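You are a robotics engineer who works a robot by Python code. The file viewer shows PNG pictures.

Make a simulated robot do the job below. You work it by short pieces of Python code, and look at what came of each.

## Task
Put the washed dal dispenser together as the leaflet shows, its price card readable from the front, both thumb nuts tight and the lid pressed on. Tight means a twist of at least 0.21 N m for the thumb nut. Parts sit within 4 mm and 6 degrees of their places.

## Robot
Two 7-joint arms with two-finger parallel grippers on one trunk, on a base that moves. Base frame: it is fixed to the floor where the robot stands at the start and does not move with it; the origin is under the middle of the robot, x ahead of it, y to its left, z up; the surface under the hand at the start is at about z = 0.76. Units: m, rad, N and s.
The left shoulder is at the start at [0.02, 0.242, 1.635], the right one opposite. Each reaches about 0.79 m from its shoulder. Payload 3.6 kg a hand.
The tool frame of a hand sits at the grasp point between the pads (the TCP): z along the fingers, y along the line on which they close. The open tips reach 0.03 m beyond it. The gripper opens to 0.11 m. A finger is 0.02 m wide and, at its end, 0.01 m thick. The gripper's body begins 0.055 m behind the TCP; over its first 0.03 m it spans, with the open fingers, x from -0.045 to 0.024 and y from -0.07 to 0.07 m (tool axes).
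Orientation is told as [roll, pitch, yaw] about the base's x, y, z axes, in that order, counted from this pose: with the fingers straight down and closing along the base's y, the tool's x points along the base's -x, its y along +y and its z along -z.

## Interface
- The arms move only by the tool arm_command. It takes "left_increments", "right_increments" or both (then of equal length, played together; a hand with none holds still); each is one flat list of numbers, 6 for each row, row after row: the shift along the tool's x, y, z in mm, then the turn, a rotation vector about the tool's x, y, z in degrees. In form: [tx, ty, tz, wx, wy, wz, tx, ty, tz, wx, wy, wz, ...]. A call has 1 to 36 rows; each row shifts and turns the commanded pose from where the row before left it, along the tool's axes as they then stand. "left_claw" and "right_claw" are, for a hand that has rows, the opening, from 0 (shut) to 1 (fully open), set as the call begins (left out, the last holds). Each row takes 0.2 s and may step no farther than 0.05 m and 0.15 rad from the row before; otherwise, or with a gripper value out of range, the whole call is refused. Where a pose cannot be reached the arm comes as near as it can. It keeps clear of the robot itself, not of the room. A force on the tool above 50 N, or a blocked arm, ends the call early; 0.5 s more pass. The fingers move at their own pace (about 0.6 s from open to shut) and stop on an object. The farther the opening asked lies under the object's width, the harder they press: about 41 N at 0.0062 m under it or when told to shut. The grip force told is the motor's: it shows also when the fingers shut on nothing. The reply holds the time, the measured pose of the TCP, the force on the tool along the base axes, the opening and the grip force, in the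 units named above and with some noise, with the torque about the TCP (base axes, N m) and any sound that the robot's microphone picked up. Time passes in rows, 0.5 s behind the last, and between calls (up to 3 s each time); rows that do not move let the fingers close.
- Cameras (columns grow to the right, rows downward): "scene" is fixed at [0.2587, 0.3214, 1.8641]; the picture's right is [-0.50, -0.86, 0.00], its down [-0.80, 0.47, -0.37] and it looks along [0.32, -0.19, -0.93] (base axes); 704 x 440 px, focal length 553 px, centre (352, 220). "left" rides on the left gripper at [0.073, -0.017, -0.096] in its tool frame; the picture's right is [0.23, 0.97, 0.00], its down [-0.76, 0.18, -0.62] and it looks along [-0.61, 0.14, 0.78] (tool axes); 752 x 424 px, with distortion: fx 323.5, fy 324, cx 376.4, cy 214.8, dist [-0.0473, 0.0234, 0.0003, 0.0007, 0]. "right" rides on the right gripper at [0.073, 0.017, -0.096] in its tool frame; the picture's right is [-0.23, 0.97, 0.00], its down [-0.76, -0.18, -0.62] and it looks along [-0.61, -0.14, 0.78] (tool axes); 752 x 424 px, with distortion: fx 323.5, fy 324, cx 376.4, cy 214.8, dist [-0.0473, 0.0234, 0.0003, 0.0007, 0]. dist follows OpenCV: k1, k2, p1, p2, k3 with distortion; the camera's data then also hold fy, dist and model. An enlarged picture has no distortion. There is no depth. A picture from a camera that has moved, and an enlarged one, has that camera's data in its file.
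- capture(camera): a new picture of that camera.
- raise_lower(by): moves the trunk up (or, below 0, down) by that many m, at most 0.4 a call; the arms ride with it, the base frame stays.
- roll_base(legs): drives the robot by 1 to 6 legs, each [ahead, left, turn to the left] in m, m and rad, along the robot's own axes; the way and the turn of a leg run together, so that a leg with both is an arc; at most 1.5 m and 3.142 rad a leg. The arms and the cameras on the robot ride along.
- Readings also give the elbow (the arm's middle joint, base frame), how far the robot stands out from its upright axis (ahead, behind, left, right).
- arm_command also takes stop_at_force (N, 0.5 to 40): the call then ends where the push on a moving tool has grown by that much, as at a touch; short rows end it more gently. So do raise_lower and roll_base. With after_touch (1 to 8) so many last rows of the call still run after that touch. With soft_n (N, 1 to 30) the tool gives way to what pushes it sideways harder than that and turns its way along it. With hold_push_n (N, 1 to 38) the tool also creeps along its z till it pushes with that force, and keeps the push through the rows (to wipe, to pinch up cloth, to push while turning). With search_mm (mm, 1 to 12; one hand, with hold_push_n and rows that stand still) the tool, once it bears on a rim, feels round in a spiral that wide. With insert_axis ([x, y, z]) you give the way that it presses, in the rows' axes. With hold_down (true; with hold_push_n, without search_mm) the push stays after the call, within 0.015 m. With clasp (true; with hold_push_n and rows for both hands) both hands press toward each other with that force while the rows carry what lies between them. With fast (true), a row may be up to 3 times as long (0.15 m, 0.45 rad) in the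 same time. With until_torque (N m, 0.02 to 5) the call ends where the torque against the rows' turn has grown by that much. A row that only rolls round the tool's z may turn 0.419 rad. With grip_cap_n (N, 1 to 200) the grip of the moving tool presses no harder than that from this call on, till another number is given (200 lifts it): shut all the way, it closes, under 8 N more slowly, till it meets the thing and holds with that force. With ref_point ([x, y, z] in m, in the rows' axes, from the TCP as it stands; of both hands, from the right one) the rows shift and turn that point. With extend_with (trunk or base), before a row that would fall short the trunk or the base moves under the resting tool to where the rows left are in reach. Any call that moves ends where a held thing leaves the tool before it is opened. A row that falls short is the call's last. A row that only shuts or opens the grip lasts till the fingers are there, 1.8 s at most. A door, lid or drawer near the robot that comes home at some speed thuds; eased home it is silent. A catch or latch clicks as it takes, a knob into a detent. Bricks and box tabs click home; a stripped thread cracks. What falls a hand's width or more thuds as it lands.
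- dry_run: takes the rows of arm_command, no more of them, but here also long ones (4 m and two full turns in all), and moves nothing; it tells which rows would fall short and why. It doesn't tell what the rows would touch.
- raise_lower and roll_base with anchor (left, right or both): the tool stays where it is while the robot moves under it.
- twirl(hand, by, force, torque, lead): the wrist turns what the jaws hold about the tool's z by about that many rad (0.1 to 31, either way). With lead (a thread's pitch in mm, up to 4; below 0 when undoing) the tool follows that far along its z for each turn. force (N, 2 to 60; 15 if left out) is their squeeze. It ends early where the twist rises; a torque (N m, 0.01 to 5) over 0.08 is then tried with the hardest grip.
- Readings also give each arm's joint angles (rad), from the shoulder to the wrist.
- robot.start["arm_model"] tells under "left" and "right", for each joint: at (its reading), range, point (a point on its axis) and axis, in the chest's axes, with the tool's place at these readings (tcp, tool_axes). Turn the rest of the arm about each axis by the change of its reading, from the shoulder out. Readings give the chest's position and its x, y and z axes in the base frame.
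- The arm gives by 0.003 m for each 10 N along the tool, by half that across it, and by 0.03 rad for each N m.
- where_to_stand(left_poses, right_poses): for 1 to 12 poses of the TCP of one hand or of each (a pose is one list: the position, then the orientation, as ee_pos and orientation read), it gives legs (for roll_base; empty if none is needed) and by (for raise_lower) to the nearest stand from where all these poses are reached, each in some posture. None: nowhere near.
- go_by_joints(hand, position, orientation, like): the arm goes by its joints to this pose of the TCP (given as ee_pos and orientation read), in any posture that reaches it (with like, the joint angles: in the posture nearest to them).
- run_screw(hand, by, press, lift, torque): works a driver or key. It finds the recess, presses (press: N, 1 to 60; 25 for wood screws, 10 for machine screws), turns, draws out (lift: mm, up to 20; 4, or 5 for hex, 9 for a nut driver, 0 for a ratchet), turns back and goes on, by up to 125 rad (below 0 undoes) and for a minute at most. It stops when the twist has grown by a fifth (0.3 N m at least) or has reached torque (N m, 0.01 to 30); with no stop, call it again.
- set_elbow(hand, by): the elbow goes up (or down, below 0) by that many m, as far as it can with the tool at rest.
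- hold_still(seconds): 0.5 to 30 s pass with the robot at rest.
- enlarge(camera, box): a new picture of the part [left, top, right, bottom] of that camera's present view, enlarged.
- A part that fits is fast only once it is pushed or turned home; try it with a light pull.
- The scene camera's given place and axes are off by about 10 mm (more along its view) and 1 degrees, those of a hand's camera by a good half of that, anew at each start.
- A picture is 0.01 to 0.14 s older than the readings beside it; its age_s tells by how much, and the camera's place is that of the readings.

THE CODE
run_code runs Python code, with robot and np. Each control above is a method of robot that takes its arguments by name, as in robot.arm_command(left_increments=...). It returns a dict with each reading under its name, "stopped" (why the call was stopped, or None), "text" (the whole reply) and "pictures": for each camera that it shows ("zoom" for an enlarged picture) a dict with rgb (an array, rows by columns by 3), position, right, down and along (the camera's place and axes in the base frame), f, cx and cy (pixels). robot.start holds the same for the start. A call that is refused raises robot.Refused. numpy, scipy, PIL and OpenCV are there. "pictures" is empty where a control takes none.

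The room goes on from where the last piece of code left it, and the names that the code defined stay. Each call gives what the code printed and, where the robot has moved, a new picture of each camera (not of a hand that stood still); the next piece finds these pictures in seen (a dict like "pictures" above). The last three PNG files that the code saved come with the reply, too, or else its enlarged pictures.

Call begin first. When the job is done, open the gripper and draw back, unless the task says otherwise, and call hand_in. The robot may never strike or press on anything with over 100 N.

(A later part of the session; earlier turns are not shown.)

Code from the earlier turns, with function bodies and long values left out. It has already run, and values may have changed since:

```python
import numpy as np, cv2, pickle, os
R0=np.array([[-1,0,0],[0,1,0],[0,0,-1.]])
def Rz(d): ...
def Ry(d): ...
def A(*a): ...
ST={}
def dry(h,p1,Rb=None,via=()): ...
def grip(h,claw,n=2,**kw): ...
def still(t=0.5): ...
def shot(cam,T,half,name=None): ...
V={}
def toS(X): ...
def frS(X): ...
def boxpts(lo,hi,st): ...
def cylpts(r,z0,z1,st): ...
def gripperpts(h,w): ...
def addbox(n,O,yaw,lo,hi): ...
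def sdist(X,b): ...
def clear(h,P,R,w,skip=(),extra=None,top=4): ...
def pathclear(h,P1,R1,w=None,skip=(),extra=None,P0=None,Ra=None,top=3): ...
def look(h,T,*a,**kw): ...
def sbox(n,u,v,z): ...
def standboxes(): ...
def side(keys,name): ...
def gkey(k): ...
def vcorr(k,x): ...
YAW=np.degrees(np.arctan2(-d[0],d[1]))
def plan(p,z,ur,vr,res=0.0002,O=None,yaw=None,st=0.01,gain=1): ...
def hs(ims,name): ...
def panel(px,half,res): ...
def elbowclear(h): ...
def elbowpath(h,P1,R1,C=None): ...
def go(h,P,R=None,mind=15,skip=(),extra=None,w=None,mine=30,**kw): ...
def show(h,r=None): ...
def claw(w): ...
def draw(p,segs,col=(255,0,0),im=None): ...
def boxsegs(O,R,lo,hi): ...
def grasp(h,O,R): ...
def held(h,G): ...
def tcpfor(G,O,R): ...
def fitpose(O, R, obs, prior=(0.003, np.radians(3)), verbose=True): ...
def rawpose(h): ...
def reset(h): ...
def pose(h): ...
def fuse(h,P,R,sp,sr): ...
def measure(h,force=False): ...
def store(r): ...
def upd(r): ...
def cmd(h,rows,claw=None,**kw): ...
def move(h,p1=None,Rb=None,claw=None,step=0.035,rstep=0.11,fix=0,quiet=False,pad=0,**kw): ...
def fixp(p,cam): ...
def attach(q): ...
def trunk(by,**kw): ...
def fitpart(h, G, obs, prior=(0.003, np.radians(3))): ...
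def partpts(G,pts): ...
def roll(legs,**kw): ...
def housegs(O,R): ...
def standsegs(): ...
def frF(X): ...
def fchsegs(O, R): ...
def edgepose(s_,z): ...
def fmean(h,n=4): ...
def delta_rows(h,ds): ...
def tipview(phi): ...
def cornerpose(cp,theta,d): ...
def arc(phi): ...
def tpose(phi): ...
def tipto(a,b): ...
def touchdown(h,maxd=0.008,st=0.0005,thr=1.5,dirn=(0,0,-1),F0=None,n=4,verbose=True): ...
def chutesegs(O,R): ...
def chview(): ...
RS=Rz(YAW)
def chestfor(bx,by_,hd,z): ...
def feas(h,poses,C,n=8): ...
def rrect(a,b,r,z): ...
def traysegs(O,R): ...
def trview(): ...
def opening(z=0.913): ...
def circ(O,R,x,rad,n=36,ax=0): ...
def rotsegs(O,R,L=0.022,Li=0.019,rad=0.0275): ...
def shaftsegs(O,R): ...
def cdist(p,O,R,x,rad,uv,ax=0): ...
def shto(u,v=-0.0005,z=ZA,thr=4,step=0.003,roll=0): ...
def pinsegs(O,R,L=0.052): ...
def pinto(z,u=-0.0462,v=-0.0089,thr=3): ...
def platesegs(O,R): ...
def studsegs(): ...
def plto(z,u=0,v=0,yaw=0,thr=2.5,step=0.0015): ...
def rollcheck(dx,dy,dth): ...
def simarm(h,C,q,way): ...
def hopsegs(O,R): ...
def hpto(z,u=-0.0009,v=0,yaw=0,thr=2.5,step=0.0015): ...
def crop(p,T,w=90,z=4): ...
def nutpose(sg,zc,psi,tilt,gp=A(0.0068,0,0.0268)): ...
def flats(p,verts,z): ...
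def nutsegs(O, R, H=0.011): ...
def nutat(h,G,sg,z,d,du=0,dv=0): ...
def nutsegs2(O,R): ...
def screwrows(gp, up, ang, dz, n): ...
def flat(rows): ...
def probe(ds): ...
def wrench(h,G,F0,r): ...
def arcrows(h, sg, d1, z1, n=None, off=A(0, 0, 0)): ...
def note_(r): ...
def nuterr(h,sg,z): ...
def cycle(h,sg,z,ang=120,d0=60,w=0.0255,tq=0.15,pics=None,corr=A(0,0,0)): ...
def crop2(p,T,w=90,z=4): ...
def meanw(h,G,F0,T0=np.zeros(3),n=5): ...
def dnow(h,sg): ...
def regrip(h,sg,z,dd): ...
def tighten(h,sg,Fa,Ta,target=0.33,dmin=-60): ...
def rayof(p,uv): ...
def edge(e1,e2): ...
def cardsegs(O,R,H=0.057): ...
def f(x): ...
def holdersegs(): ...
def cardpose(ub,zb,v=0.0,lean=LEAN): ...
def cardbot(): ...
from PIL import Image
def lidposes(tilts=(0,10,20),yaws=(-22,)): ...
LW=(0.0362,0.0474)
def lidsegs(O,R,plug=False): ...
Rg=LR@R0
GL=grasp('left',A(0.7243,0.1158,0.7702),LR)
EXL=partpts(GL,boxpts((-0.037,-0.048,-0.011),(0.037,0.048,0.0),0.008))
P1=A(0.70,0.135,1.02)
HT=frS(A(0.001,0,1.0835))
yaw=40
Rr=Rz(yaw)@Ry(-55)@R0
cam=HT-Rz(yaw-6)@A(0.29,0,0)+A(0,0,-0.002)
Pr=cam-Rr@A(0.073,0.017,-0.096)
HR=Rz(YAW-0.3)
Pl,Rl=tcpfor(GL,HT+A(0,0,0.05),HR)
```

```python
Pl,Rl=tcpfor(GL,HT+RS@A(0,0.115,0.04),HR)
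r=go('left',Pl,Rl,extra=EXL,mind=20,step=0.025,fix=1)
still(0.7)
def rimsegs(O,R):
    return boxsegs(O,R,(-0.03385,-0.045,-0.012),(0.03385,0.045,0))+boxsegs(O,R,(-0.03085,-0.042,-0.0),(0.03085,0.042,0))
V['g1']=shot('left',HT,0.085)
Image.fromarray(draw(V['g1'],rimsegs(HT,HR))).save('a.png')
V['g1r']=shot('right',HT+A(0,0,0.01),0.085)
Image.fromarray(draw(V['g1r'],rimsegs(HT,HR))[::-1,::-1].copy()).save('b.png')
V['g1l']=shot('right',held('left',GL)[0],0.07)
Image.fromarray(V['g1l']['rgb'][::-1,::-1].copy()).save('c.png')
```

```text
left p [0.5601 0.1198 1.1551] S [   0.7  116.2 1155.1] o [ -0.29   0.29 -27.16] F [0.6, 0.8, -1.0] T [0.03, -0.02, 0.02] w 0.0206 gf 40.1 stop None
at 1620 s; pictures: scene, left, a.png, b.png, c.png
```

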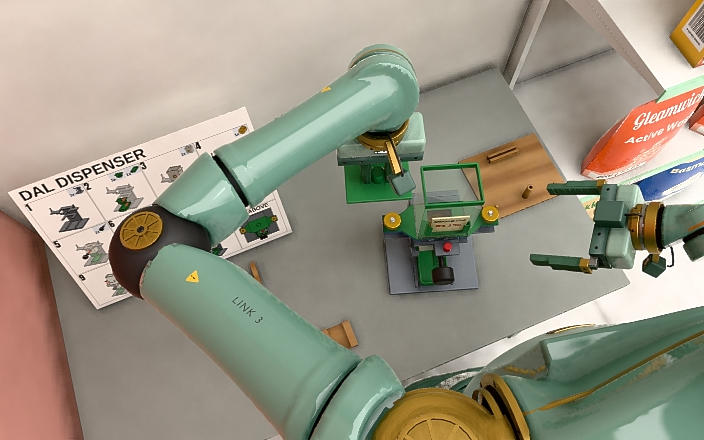

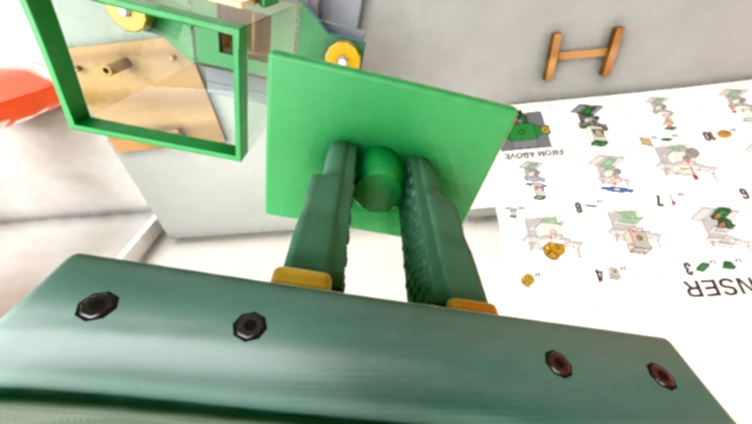

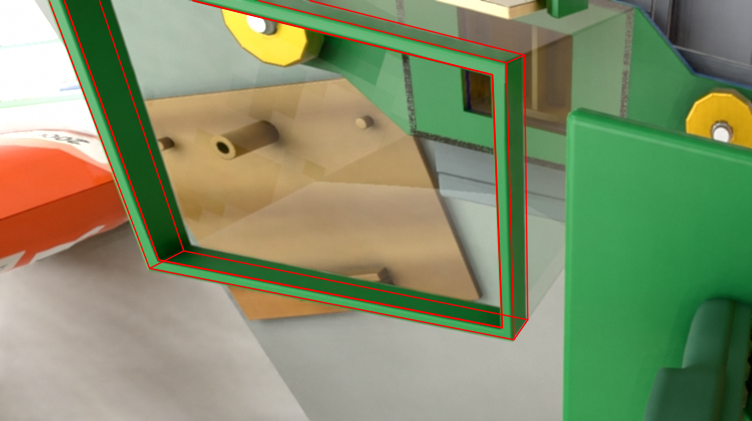

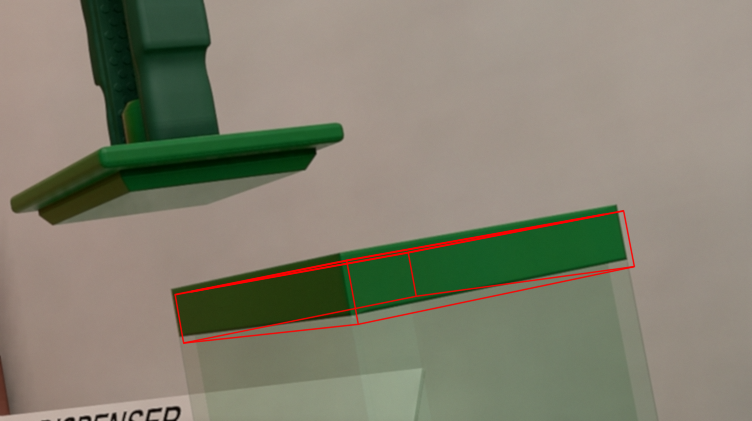

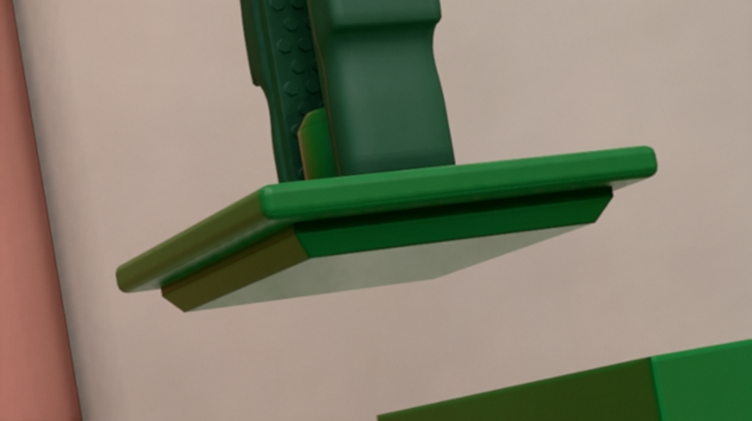

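```python
Pl,Rl=tcpfor(GL,HT+A(0,0,0.04),HR)
r=go('left',Pl,Rl,extra=EXL,mind=15,step=0.02)
Pl,Rl=tcpfor(GL,HT+A(0,0,0.018),HR)
r=move('left',Pl,Rl,step=0.006,fix=2)
still(0.7)
def lidsegs2(O,R):
    return boxsegs(O,R,(-LW[0],-LW[1],-0.0045),(LW[0],LW[1],0))+boxsegs(O,R,(-0.0305,-0.0418,-0.0062),(0.0305,0.0418,-0.0045))+boxsegs(O,R,(-0.0285,-0.0398,-0.0102),(0.0285,0.0398,-0.0102))
def views(tag,ov=True):
    O,R=held('left',GL)
    V[tag+'r']=shot('right',HT+A(0,0,0.005),0.07)
    im=V[tag+'r']['rgb'].copy()
    if ov: im=draw(V[tag+'r'],rimsegs(HT,HR),im=im); im=draw(V[tag+'r'],lidsegs2(O,R),(255,255,0),im)
    Image.fromarray(im[::-1,::-1].copy()).save('b.png')
    V[tag]=shot('left',O+HR@A(-0.018,0,0),0.095)
    im=V[tag]['rgb'].copy()
    if ov: im=draw(V[tag],rimsegs(HT,HR),im=im); im=draw(V[tag],lidsegs2(O,R)[:12],(255,255,0),im)
    Image.fromarray(im).save('a.png')
    V[tag+'s']=shot('scene',HT,0.08,'c.png')
    print('lid S',(toS(O)*1000).round(1))
views('g2')
```

```text
left p [0.5079 0.0166 1.1546] S [   1.     0.6 1154.6] o [ -0.29   0.29 -27.16] F [0.4, 0.6, -0.1] T [0.01, -0.03, 0.02] w 0.0206 gf 40.2 stop None
left p [0.5082 0.0167 1.1329] S [   1.1    0.8 1132.9] o [ -0.29   0.29 -27.16] F [-0.8, -0.3, -0.4] T [0.02, 0.01, -0.04] w 0.0206 gf 39.9 stop None
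lid S [   1.2    0.1 1101.5]
at 1623 s; pictures: scene, left, b.png, a.png, c.png
```

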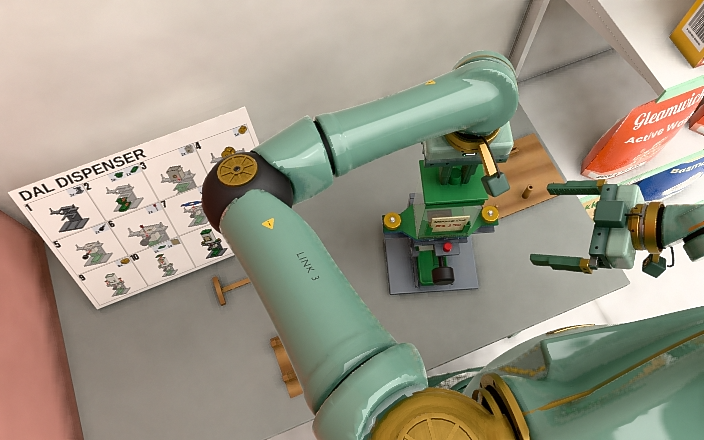

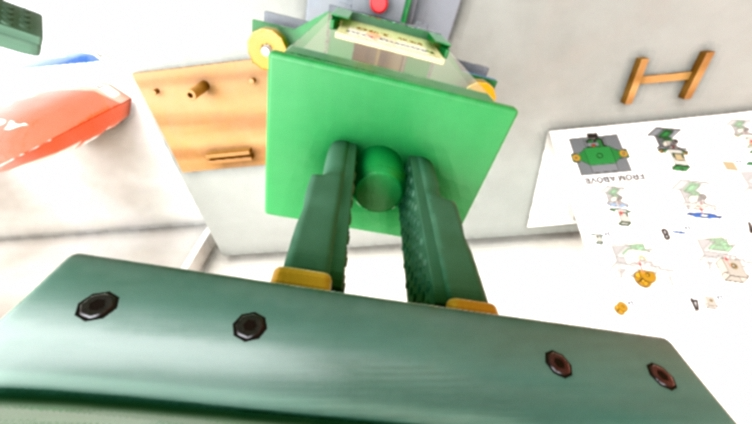

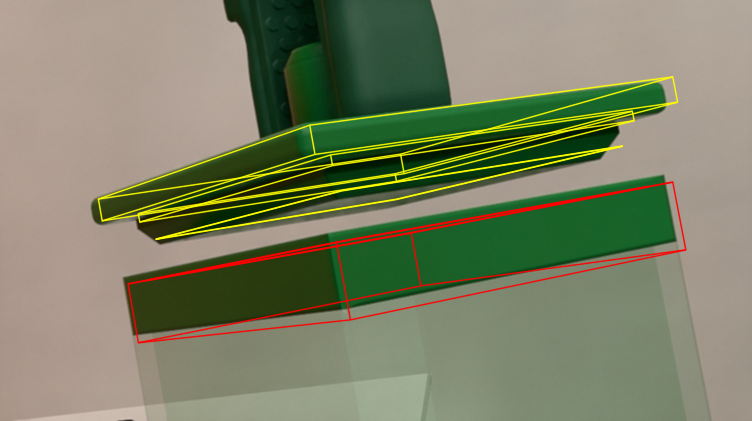

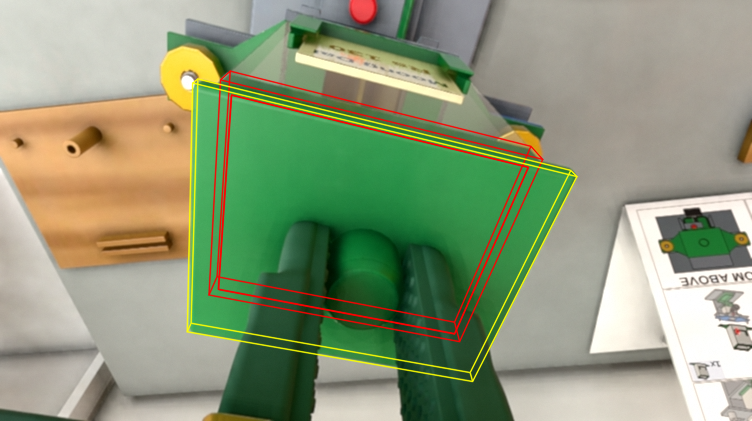

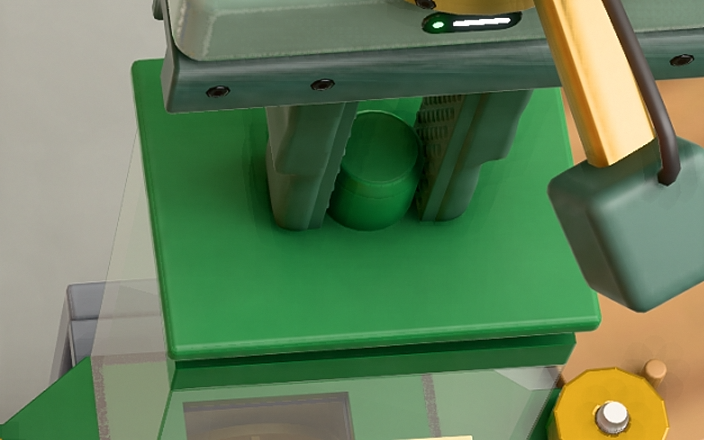

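```python
F0=fmean('left',8); print(F0)
d,F=touchdown('left',maxd=0.016,st=0.0008,thr=2.0,F0=F0,n=3)
views('g3',ov=False)
```

```text
[-0.02 -0.11 -0.61]
0.8:[ 0.1 -0.1  0. ] 1.6:[0.  0.4 0.5] 2.4:[-0.   0.2 -0.1] 3.2:[-0.1  0.4 -0.2] 4.0:[ 0.1  0.  -0.1] 4.8:[-0.1  0.2  0. ] 5.6:[-0.3 -0.1  0.1] 6.4:[-0.2  0.3 -0.1] 7.2:[-0.   0.1  0. ] 8.0:[ 0.2  0.3 -0. ] 8.8:[-0.3 -1.   0. ] 9.6:[-0.3 -1.4  2.5]
left p [0.5082 0.0173 1.1235] S [   0.9    1.3 1123.5] o [  0.23   0.23 -27.33] F [-0.7, -1.5, 1.1] T [0.01, -0.11, -0.06] w 0.0206 gf 40.4 stop None
lid S [   0.9    0.7 1092.1]
at 1636 s; pictures: scene, left, b.png, a.png, c.png
```

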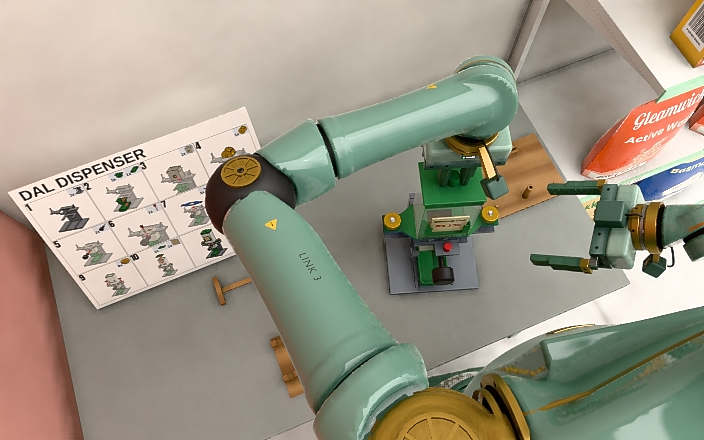

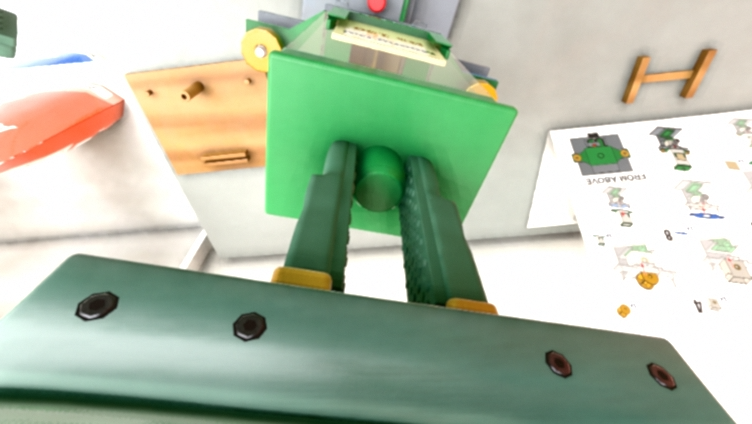

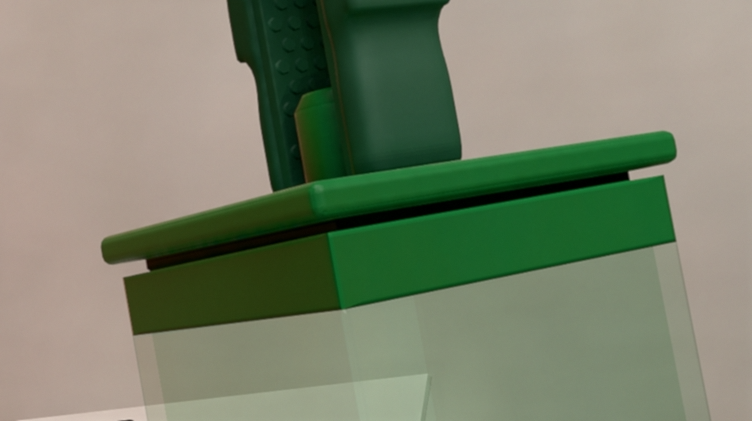

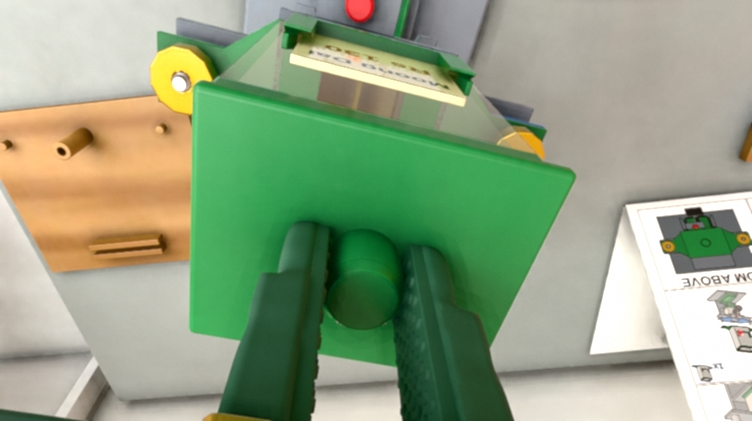

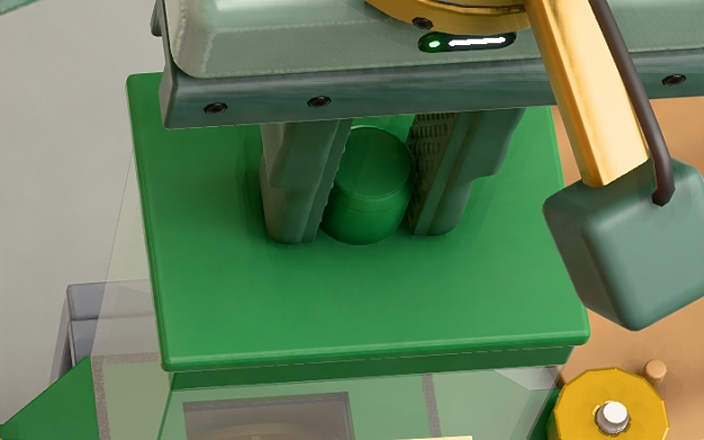

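```python
def extra_lines(r):
    for l in r['text'].split('\n'):
        if not any(l.startswith(s) for s in('time_s','left_','right_','trunk','robot x','stands','chest','stops so','stopped')) and 'joints allow' not in l and l.strip(): print('   >',l)
r=cmd('left',delta_rows('left',[RS@A(-0.0001,-0.0004,0)])+[[0]*6]*3); print((np.array(r['left_mean force'])-F0)@RS)
for k in range(12):
    r=cmd('left',delta_rows('left',[A(0,0,-0.0008)])+[[0]*6]*3)
    F=(np.array(r['left_mean force'])-F0)@RS
    print(k,F.round(1),'z',r['left_ee_pos'][2],'T',r.get('left_torque'),r['stopped']); extra_lines(r)
    if F[2]>20 or r['stopped']: break
views('g4',ov=False)
```

```text
[ 0.6426 -1.1317  1.53  ]
0 [ 0.3 -0.   0.3] z 1.1229 T [0.01, 0.03, -0.02] None
1 [ 0.3 -0.3  1. ] z 1.1228 T [-0.14, -0.03, 0.0] None
2 [1.1 0.3 3.3] z 1.122 T [-0.2, -0.05, 0.04] None
3 [ 1.4 -1.1  6.1] z 1.1215 T [-0.2, -0.09, 0.03] None
   > heard: snap
4 [ 1.6 -2.   5.7] z 1.1215 T [-0.19, -0.1, 0.04] None
5 [ 1.1 -1.4  8.5] z 1.1215 T [-0.15, -0.09, 0.04] None
6 [ 1.2 -0.4 10.8] z 1.1215 T [-0.18, -0.05, -0.01] None
   (left pose reset: off by [-0.5 -0.8  4.1] [-0.12 -0.13  0.02] )
7 [-1.4 -0.  13.3] z 1.1215 T [-0.09, -0.01, 0.07] None
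8 [-1.4  0.2 15.2] z 1.1215 T [-0.06, 0.0, 0.06] None
9 [-1.9  0.9 17.8] z 1.1215 T [-0.07, 0.0, 0.04] None
10 [-1.7 -1.4 17.5] z 1.1215 T [-0.03, -0.03, 0.04] None
11 [-1.4  0.9 20.3] z 1.1215 T [-0.02, 0.04, 0.05] None
lid S [   0.6   -0.9 1086.9]
at 1647 s; pictures: scene, b.png, a.png, c.png
```

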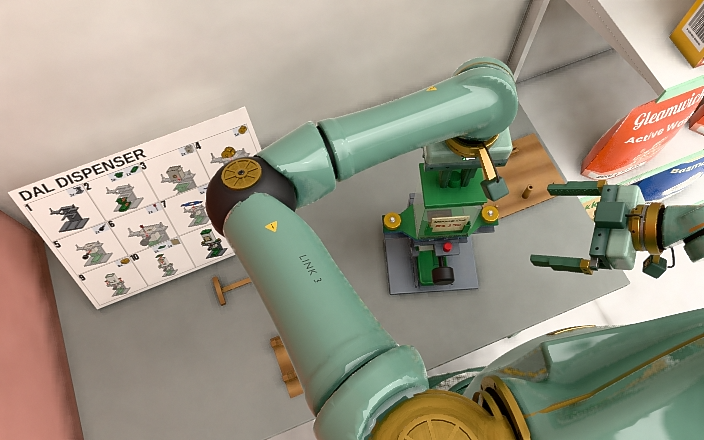

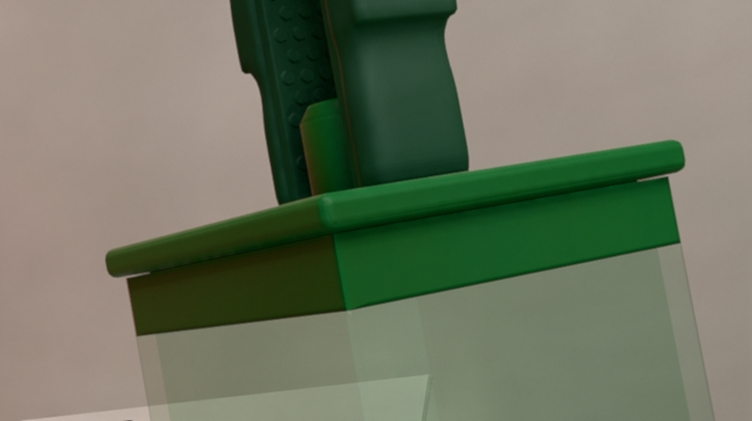

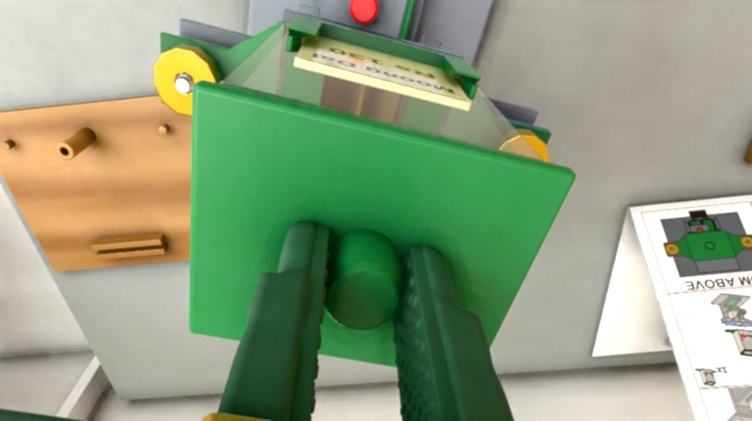

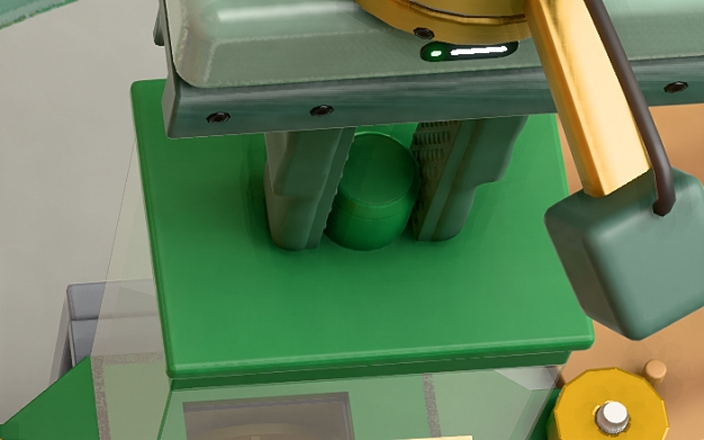

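```python
for k in range(16):
    st=0.001 if F[2]>5 else 0.0004
    r=cmd('left',delta_rows('left',[A(0,0,st)])+[[0]*6]*3)
    F=(np.array(r['left_mean force'])-F0)@RS
    print(k,F.round(1),'z',r['left_ee_pos'][2],r['stopped']); extra_lines(r)
    if F[2]<-1.6 or r['stopped']: break
V['g5r']=shot('right',HT+A(0,0,0.005),0.07)
Image.fromarray(V['g5r']['rgb'][::-1,::-1].copy()).save('b.png')
```

```text
0 [ 0.1  0.2 17.6] z 1.1215 None
1 [ 1.  -0.3 14.9] z 1.1215 None
2 [ 0.9 -0.6 12.8] z 1.1215 None
3 [ 0.9 -2.8 10.4] z 1.1215 None
4 [ 1.4 -1.3  7.6] z 1.1215 None
   (left pose reset: off by [-0.7 -0.1 -4.8] [ 0.06 -0.04 -0.07] )
5 [ 1.3 -1.3  5.7] z 1.1215 None
6 [ 1.5 -2.   3.5] z 1.1215 None
7 [ 1.5 -1.6  3.8] z 1.1215 None
8 [ 1.  -2.2  0.9] z 1.1215 None
9 [ 1.3 -2.1  1.5] z 1.1215 None
10 [ 1.6 -1.9  1.6] z 1.1215 None
11 [ 2.  -2.6 -1.4] z 1.1215 None
12 [ 1.6 -0.8 -0.8] z 1.1215 None
13 [ 1.6 -0.1 -1. ] z 1.1215 None
   (left pose reset: off by [ 0.1  0.  -4.2] [ 0.1   0.08 -0.  ] )
14 [ 1.4  0.  -4.2] z 1.1215 None
at 1661 s; pictures: scene, b.png
```

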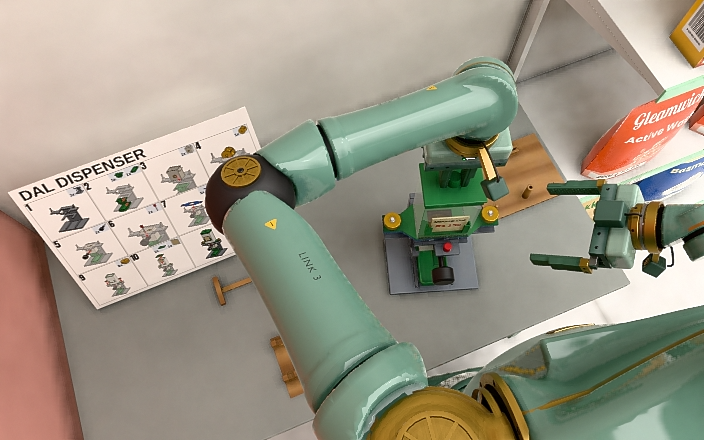

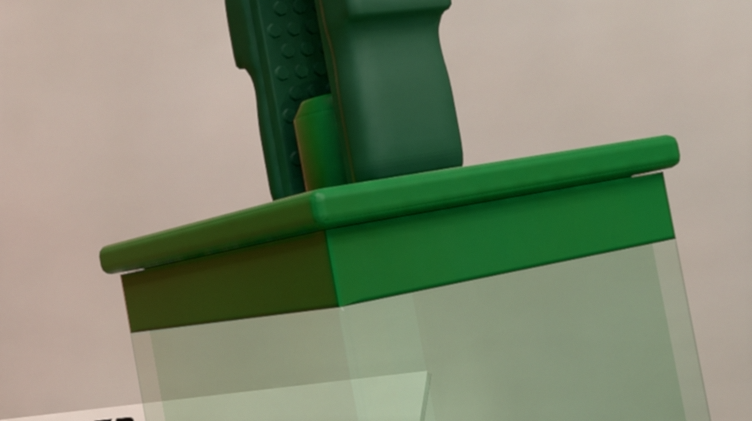

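```python
r=cmd('left',delta_rows('left',[A(0,0,-0.0014)])+[[0]*6]*3); print(((np.array(r['left_mean force'])-F0)@RS).round(1)); extra_lines(r)
r=grip('left',claw(0.045),n=4)
reset('left')
P,R=pose('left')
r=move('left',P+A(0,0,0.012),R,step=0.004)
r=move('left',P+A(0,0,0.06),R,step=0.015)
V['g6r']=shot('right',HT+A(0,0,0.005),0.07)
Image.fromarray(V['g6r']['rgb'][::-1,::-1].copy()).save('b.png')
```

```text
[ 1.2 -2.1 -2.1]
left p [0.507  0.0163 1.121 ] S [   0.3   -0.1 1121. ] o [  0.11   0.11 -27.16] F [1.1, 0.3, -0.1] T [0.03, 0.01, 0.03] w 0.0458 gf 0.0 stop None
   > left_mean force: [0.11, -0.35, -0.6]
left p [0.5072 0.0172 1.1337] S [   0.     0.7 1133.7] o [  0.11   0.11 -27.16] F [0.0, -0.4, -0.2] T [0.02, 0.05, 0.01] w 0.0458 gf 0.0 stop None
left p [0.5069 0.0172 1.1822] S [  -0.2    0.6 1182.2] o [  0.06   0.11 -27.16] F [0.2, 0.2, -0.2] T [-0.01, 0.01, -0.01] w 0.0458 gf 0.1 stop None
at 1665 s; pictures: scene, left, b.png
```

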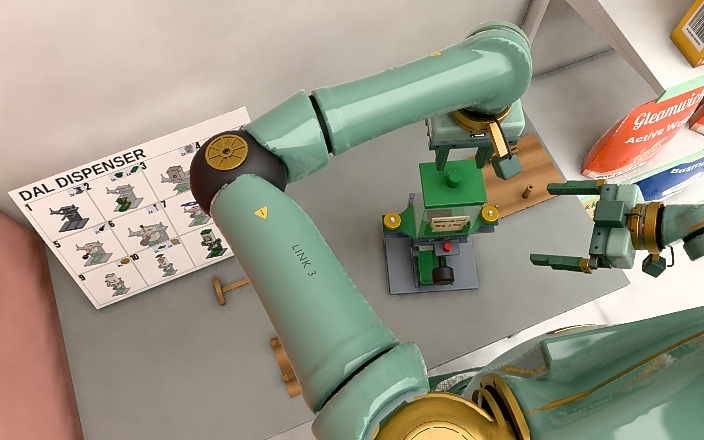

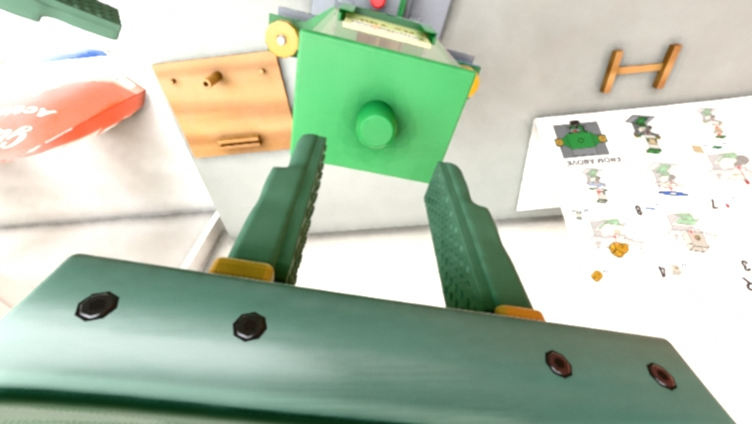

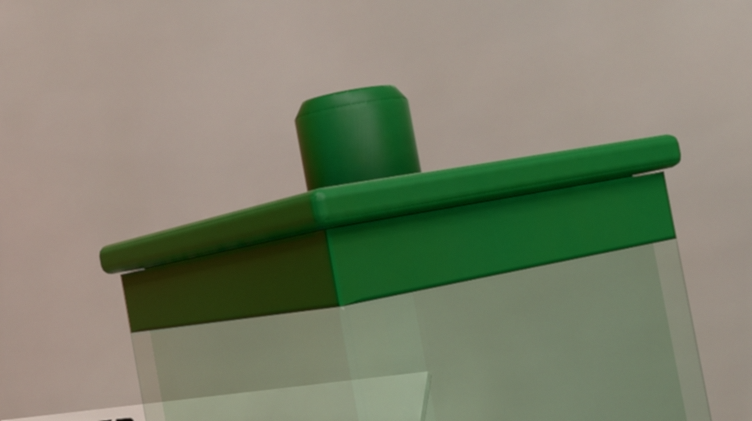

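```python
sbox('s_lid',(-37,39),(-49,49),(1080,1110))
Pl=A(0.47,0.27,1.17); Rl=Rz(-50)@Ry(-15)@R0
print(pathclear('left',Pl,Rl),elbowpath('left',Pl,Rl))
r=go('left',Pl,Rl,mind=25)
r=grip('left',1.0)
# right camera: whole dispenser from the front right
Rr=Rz(25)@Ry(-35)@R0; Pr=A(0.31,-0.10,1.0)
print(pathclear('right',Pr,Rr),elbowpath('right',Pr,Rr),dry('right',Pr,Rr))
V['z_s']=shot('scene',frS(A(-0.02,0,0.93)),0.19,'c.png')
V['z_l']=shot('left',frS(A(0,0,0.92)),0.30)
Image.fromarray(V['z_l']['rgb'][::-1,::-1].copy()).save('a.png')
```

```text
[(39.4, 'fing', 's_lid', 0.27), (65.5, 'fing', 's_hopper', 0.27)] ((182, 'sidewall', 1.0), array([0.3513, 0.5743, 1.3981]))
Traceback (most recent call last):
  File "code275", line 4, in <module>
    r=go('left',Pl,Rl,mind=25)
  File "code40", line 19, in go
    if 'every row' not in t: raise RuntimeError(t)
                             ^^^^^^^^^^^^^^^^^^^^^
RuntimeError: left hand would fall short: row 3 (row 3: joint 4 at its end (1 is at the shoulder); short by 0.04 m and 0.07 rad; the last pose is in reach with the trunk moved by 0.05 m; with extend_with the robot looks for a place from which the rows are in reach)
at 1665 s; pictures: scene
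```

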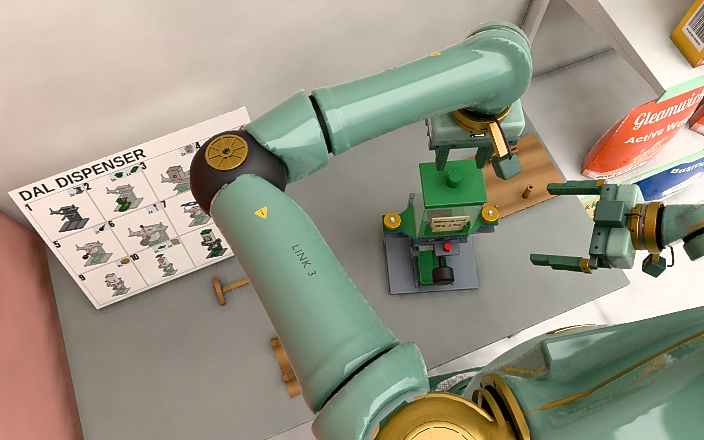

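```python
Pl=A(0.53,0.23,1.165); Rl=Rz(-65)@Ry(-10)@R0
print(pathclear('left',Pl,Rl),elbowpath('left',Pl,Rl),dry('left',Pl,Rl))
r=go('left',Pl,Rl,mind=25)
r=grip('left',1.0)
Rr=Rz(25)@Ry(-35)@R0; Pr=A(0.31,-0.10,1.0)
print(pathclear('right',Pr,Rr),elbowpath('right',Pr,Rr),dry('right',Pr,Rr))
V['z_s']=shot('scene',frS(A(-0.02,0,0.93)),0.19,'c.png')
V['z_l']=shot('left',frS(A(0,0,0.92)),0.30)
Image.fromarray(V['z_l']['rgb'][::-1,::-1].copy()).save('a.png')
```

```text
[(35.8, 'fing', 's_lid', 0.39), (62.0, 'fing', 's_hopper', 0.39)] ((209, 's_lid', 0.38), array([0.414 , 0.5305, 1.3632])) every row is in reach
left p [0.5307 0.2285 1.1656] S [ -74.8  199.8 1165.6] o [  0.17  -9.85 -64.97] F [-0.1, -0.8, 1.0] T [0.0, 0.01, -0.01] w 0.0458 gf 0.1 stop None
left p [0.5314 0.229  1.1656] S [ -74.3  200.5 1165.6] o [  0.17  -9.85 -64.86] F [0.8, -0.7, -0.4] T [0.0, 0.0, 0.01] w 0.1099 gf 0.1 stop None
   > left_mean force: [0.06, -0.1, -0.23]
[(94.2, 'fing', 's_lid', 0.0), (98.1, 'fing', 's_hopper', 0.0)] ((216, 'shelf', 0.0), array([ 0.0026, -0.3466,  1.1592])) every row is in reach
at 1668 s; pictures: scene, left, c.png, a.png
```

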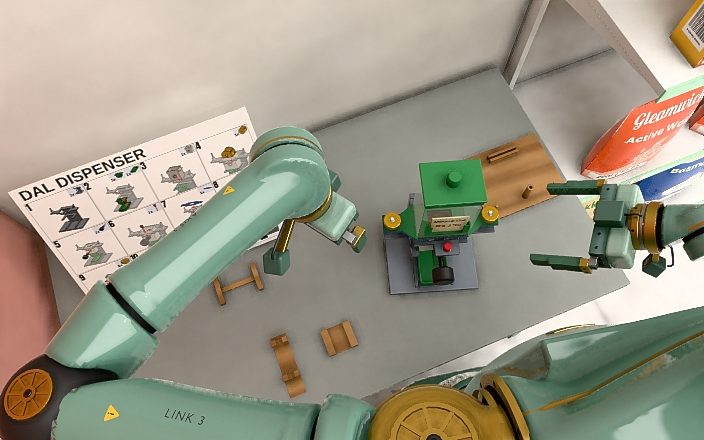

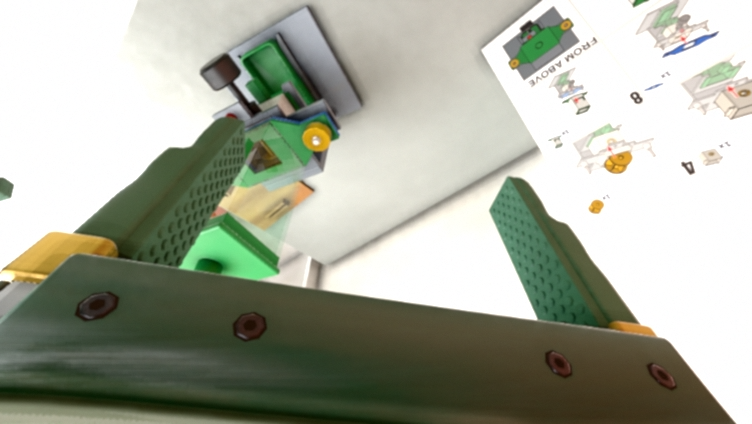

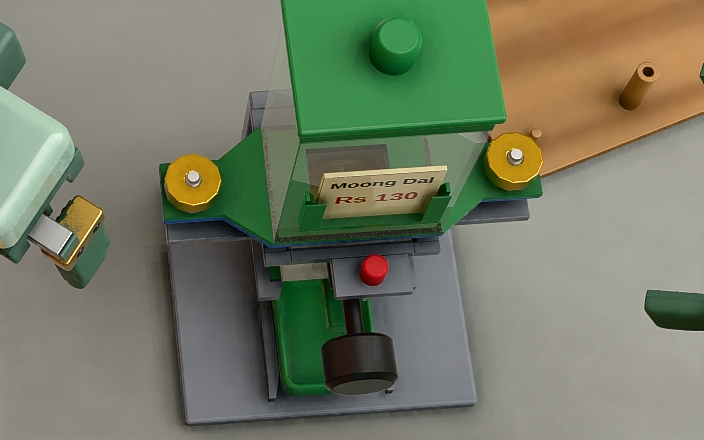

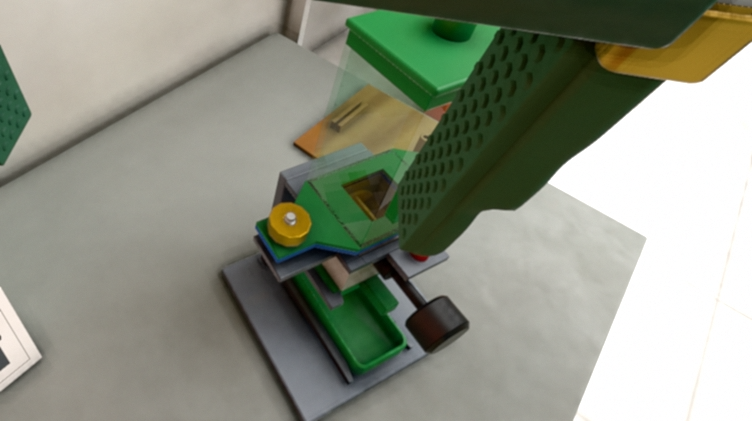

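```python
r=go('right',Pr,Rr,mind=30)
still(0.7)
V['z_r']=shot('right',frS(A(-0.02,0,0.90)),0.26)
Image.fromarray(V['z_r']['rgb'][::-1,::-1].copy()).save('a.png')
V['z_r2']=shot('right',frS(A(-0.02,0,0.84)),0.15)
Image.fromarray(V['z_r2']['rgb'][::-1,::-1].copy()).save('b.png')
V['z_r3']=shot('right',frS(A(-0.02,0,0.96)),0.14)
Image.fromarray(V['z_r3']['rgb'][::-1,::-1].copy()).save('c.png')
print([ (k,v) for k,v in ST.items() if 'stop' in k or 'heard' in k])
```

```text
right p [ 0.3101 -0.1005  0.9998] S [-122.3 -193.4  999.8] o [ -0.17 -34.95  25.04] F [-1.2, -0.6, -0.1] T [0.01, 0.03, -0.01] w 0.1098 gf 0.1 stop None
[('stopped', None), ('stops so far', 3), ('stopped in row 8 (left hand)', 'the held thing left the tool; the commanded pose is now the measured one'), ('stopped in leg 1', "the robot was blocked (the scanner: something stands in an arm's way); the commanded pose is now the measured one"), ('stopped in row 6 (right hand)', "the arm was blocked (arm near the robot's body); the commanded pose is now the measured one"), ('stopped in row 11 (left hand)', "the force on the tool changed by as much as was asked; the commanded pose now lies on the row's line, as far along as the tool got"), ('stopped in row 2 (right hand)', "the force on the tool changed by as much as was asked; the commanded pose now lies on the row's line, as far along as the tool got"), ('stopped in row 3 (right hand)', "the force on the tool changed by as much as was asked; the commanded pose now lies on the row's line, as far along as the tool got"), ('stopped in row 16 (right hand)', 'the torque grew by the amount asked; the commanded pose is now the measured one'), ('stopped in row 16 (left hand)', 'the torque grew by the amount asked; the commanded pose is now the measured one'), ('heard',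 'snap')]
at 1670 s; pictures: scene, right, a.png, b.png, c.png
```

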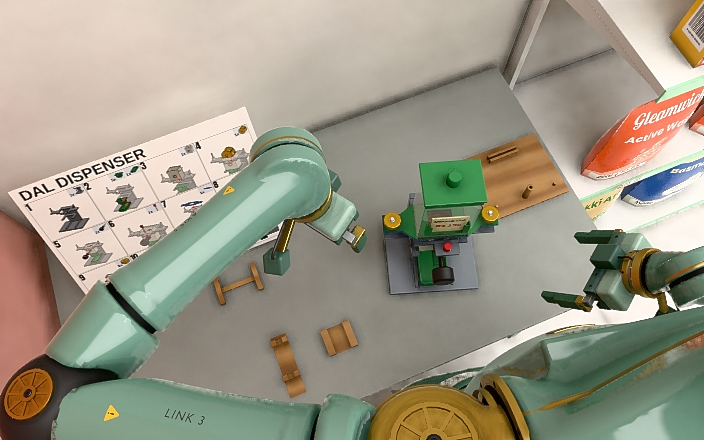

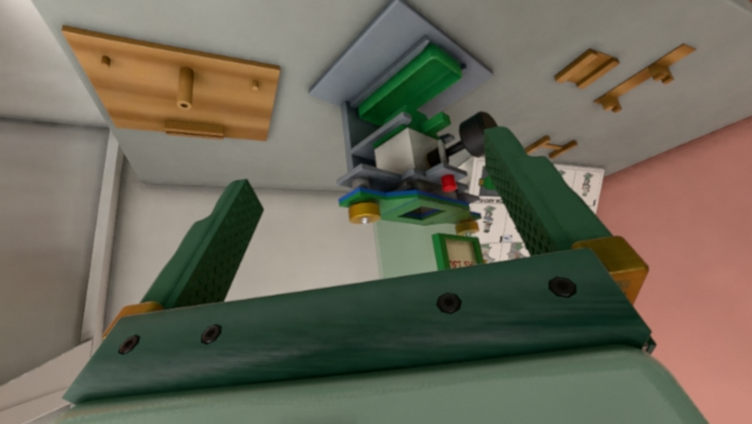

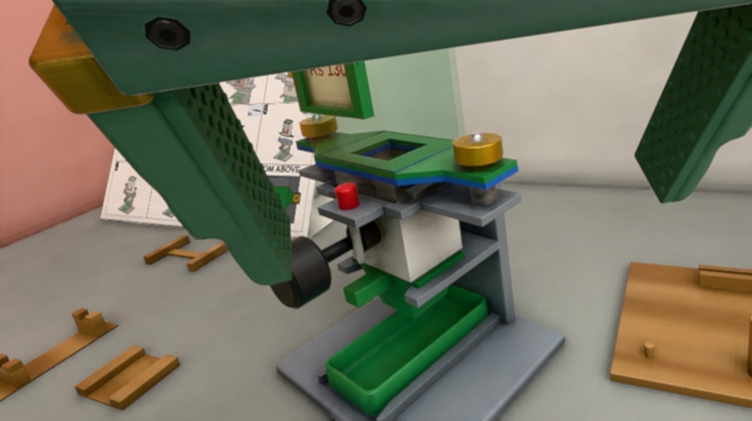

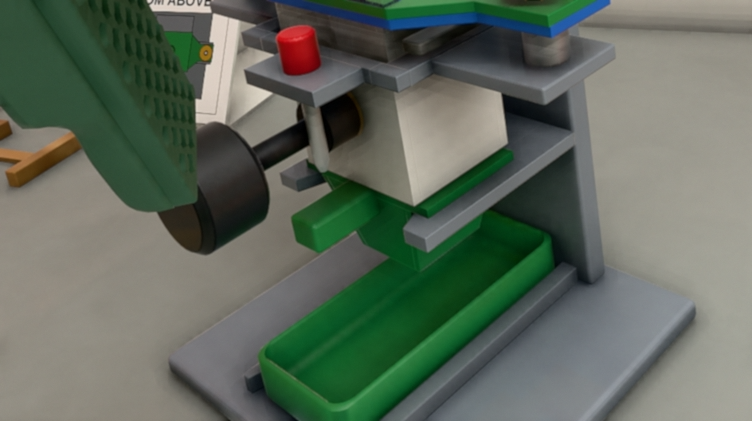

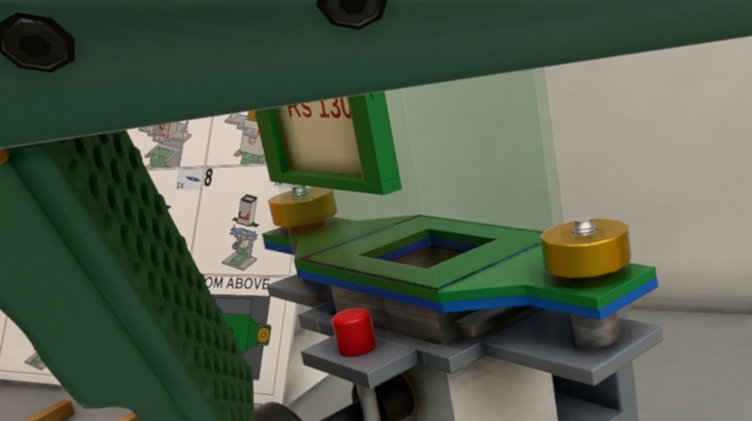

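```python
pa=shot('right',frS(A(0.0,-0.082,0.945)),0.04); pb=shot('right',frS(A(0.0,0.082,0.945)),0.05)
hs([pa['rgb'][::-1,::-1].copy(),pb['rgb'][::-1,::-1].copy()],'a.png')
s0=robot.start['pictures']['scene']['rgb']; s1=robot.capture(camera='scene')['pictures']['scene']['rgb']
hs([s0,s1],'b.png')
print(robot.hold_still(seconds=1.0)['text'])
```

```text
time_s: 1671.2
left_ee_pos: [0.5325, 0.2296, 1.1654]
left_orientation: [0.003, -0.172, -1.134]
left_force: [0.3, 0.8, 0.2]
left_mean force: [-0.04, -0.24, -0.18]
left_torque: [0.02, 0.03, 0.0]
left_grip_width: 0.1099
left_grasp_force: 0.1
left_joint angles: [1.157, 1.283, -1.286, 2.265, 1.852, -1.644, 0.677]
left_elbow: [0.4155, 0.5288, 1.3675]
right_ee_pos: [0.3106, -0.1017, 0.9995]
right_orientation: [-0.002, -0.607, 0.442]
right_force: [0.5, -0.9, -0.4]
right_mean force: [-0.02, -0.01, -0.12]
right_torque: [-0.01, 0.04, 0.01]
right_grip_width: 0.1098
right_grasp_force: 0.1
right_joint angles: [0.03, 0.737, -0.99, 2.306, 0.511, -1.283, 0.768]
right_elbow: [0.0013, -0.3466, 1.1581]
trunk travel left (down, up): [-0.522, 0.242]
robot x, y, heading: [0.1075, 0.0774, -0.345]
stands out: [0.404, 0.31, 0.601, 0.507]
chest position: [0.1149, 0.0724, 1.4075]
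chest axes: [[0.9399, -0.3409, -0.0219], [0.3409, 0.9401, -0.0001], [0.0206, -0.0074, 0.9998]]
stops so far: 3
at 1671 s; pictures: scene, a.png, b.png
```

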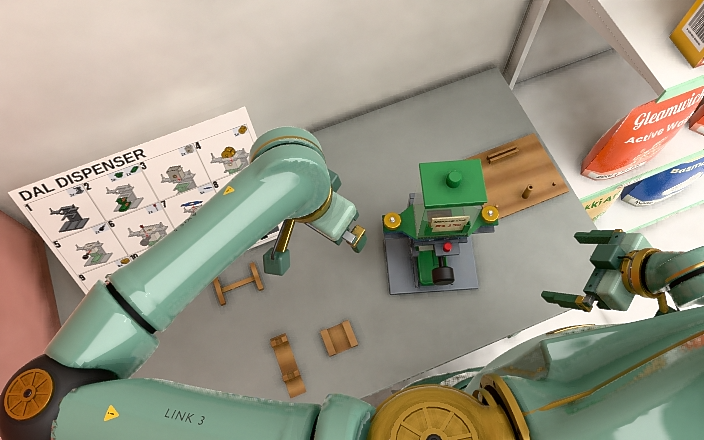

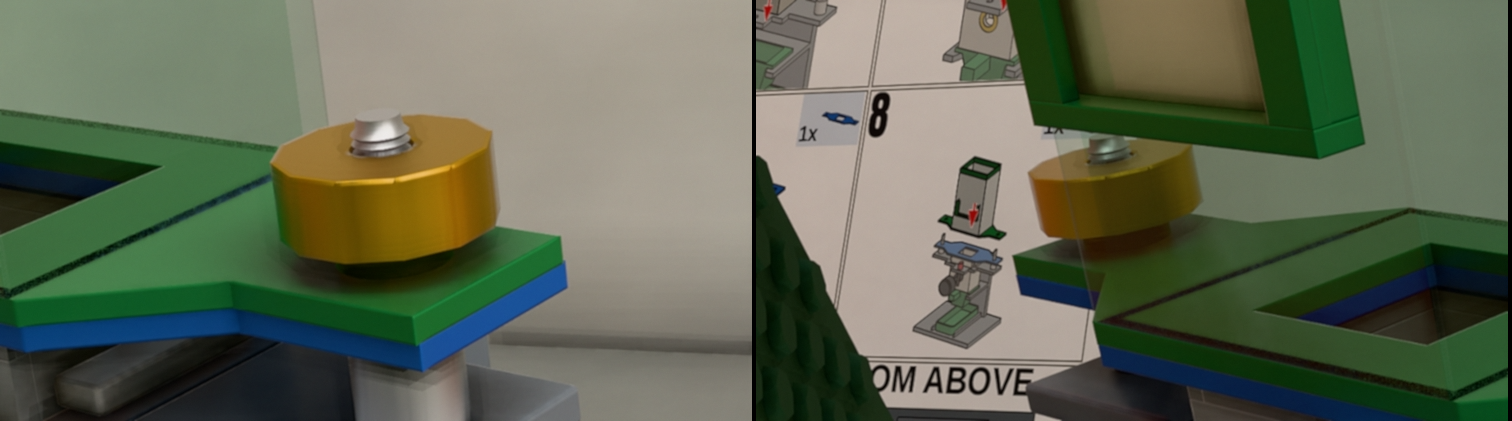

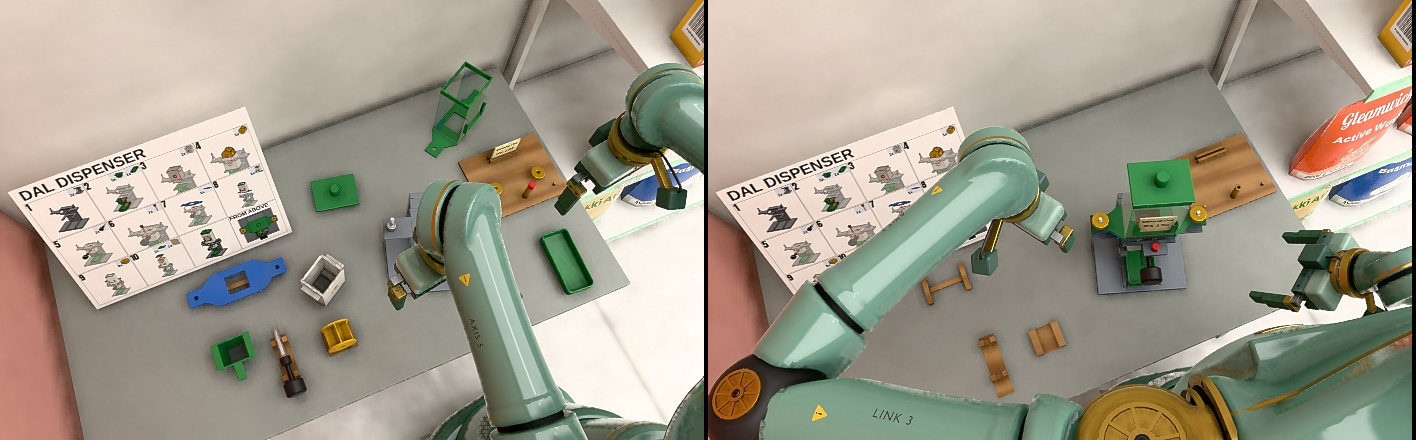

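Request:
hand_in()

```text
Handed in.
```

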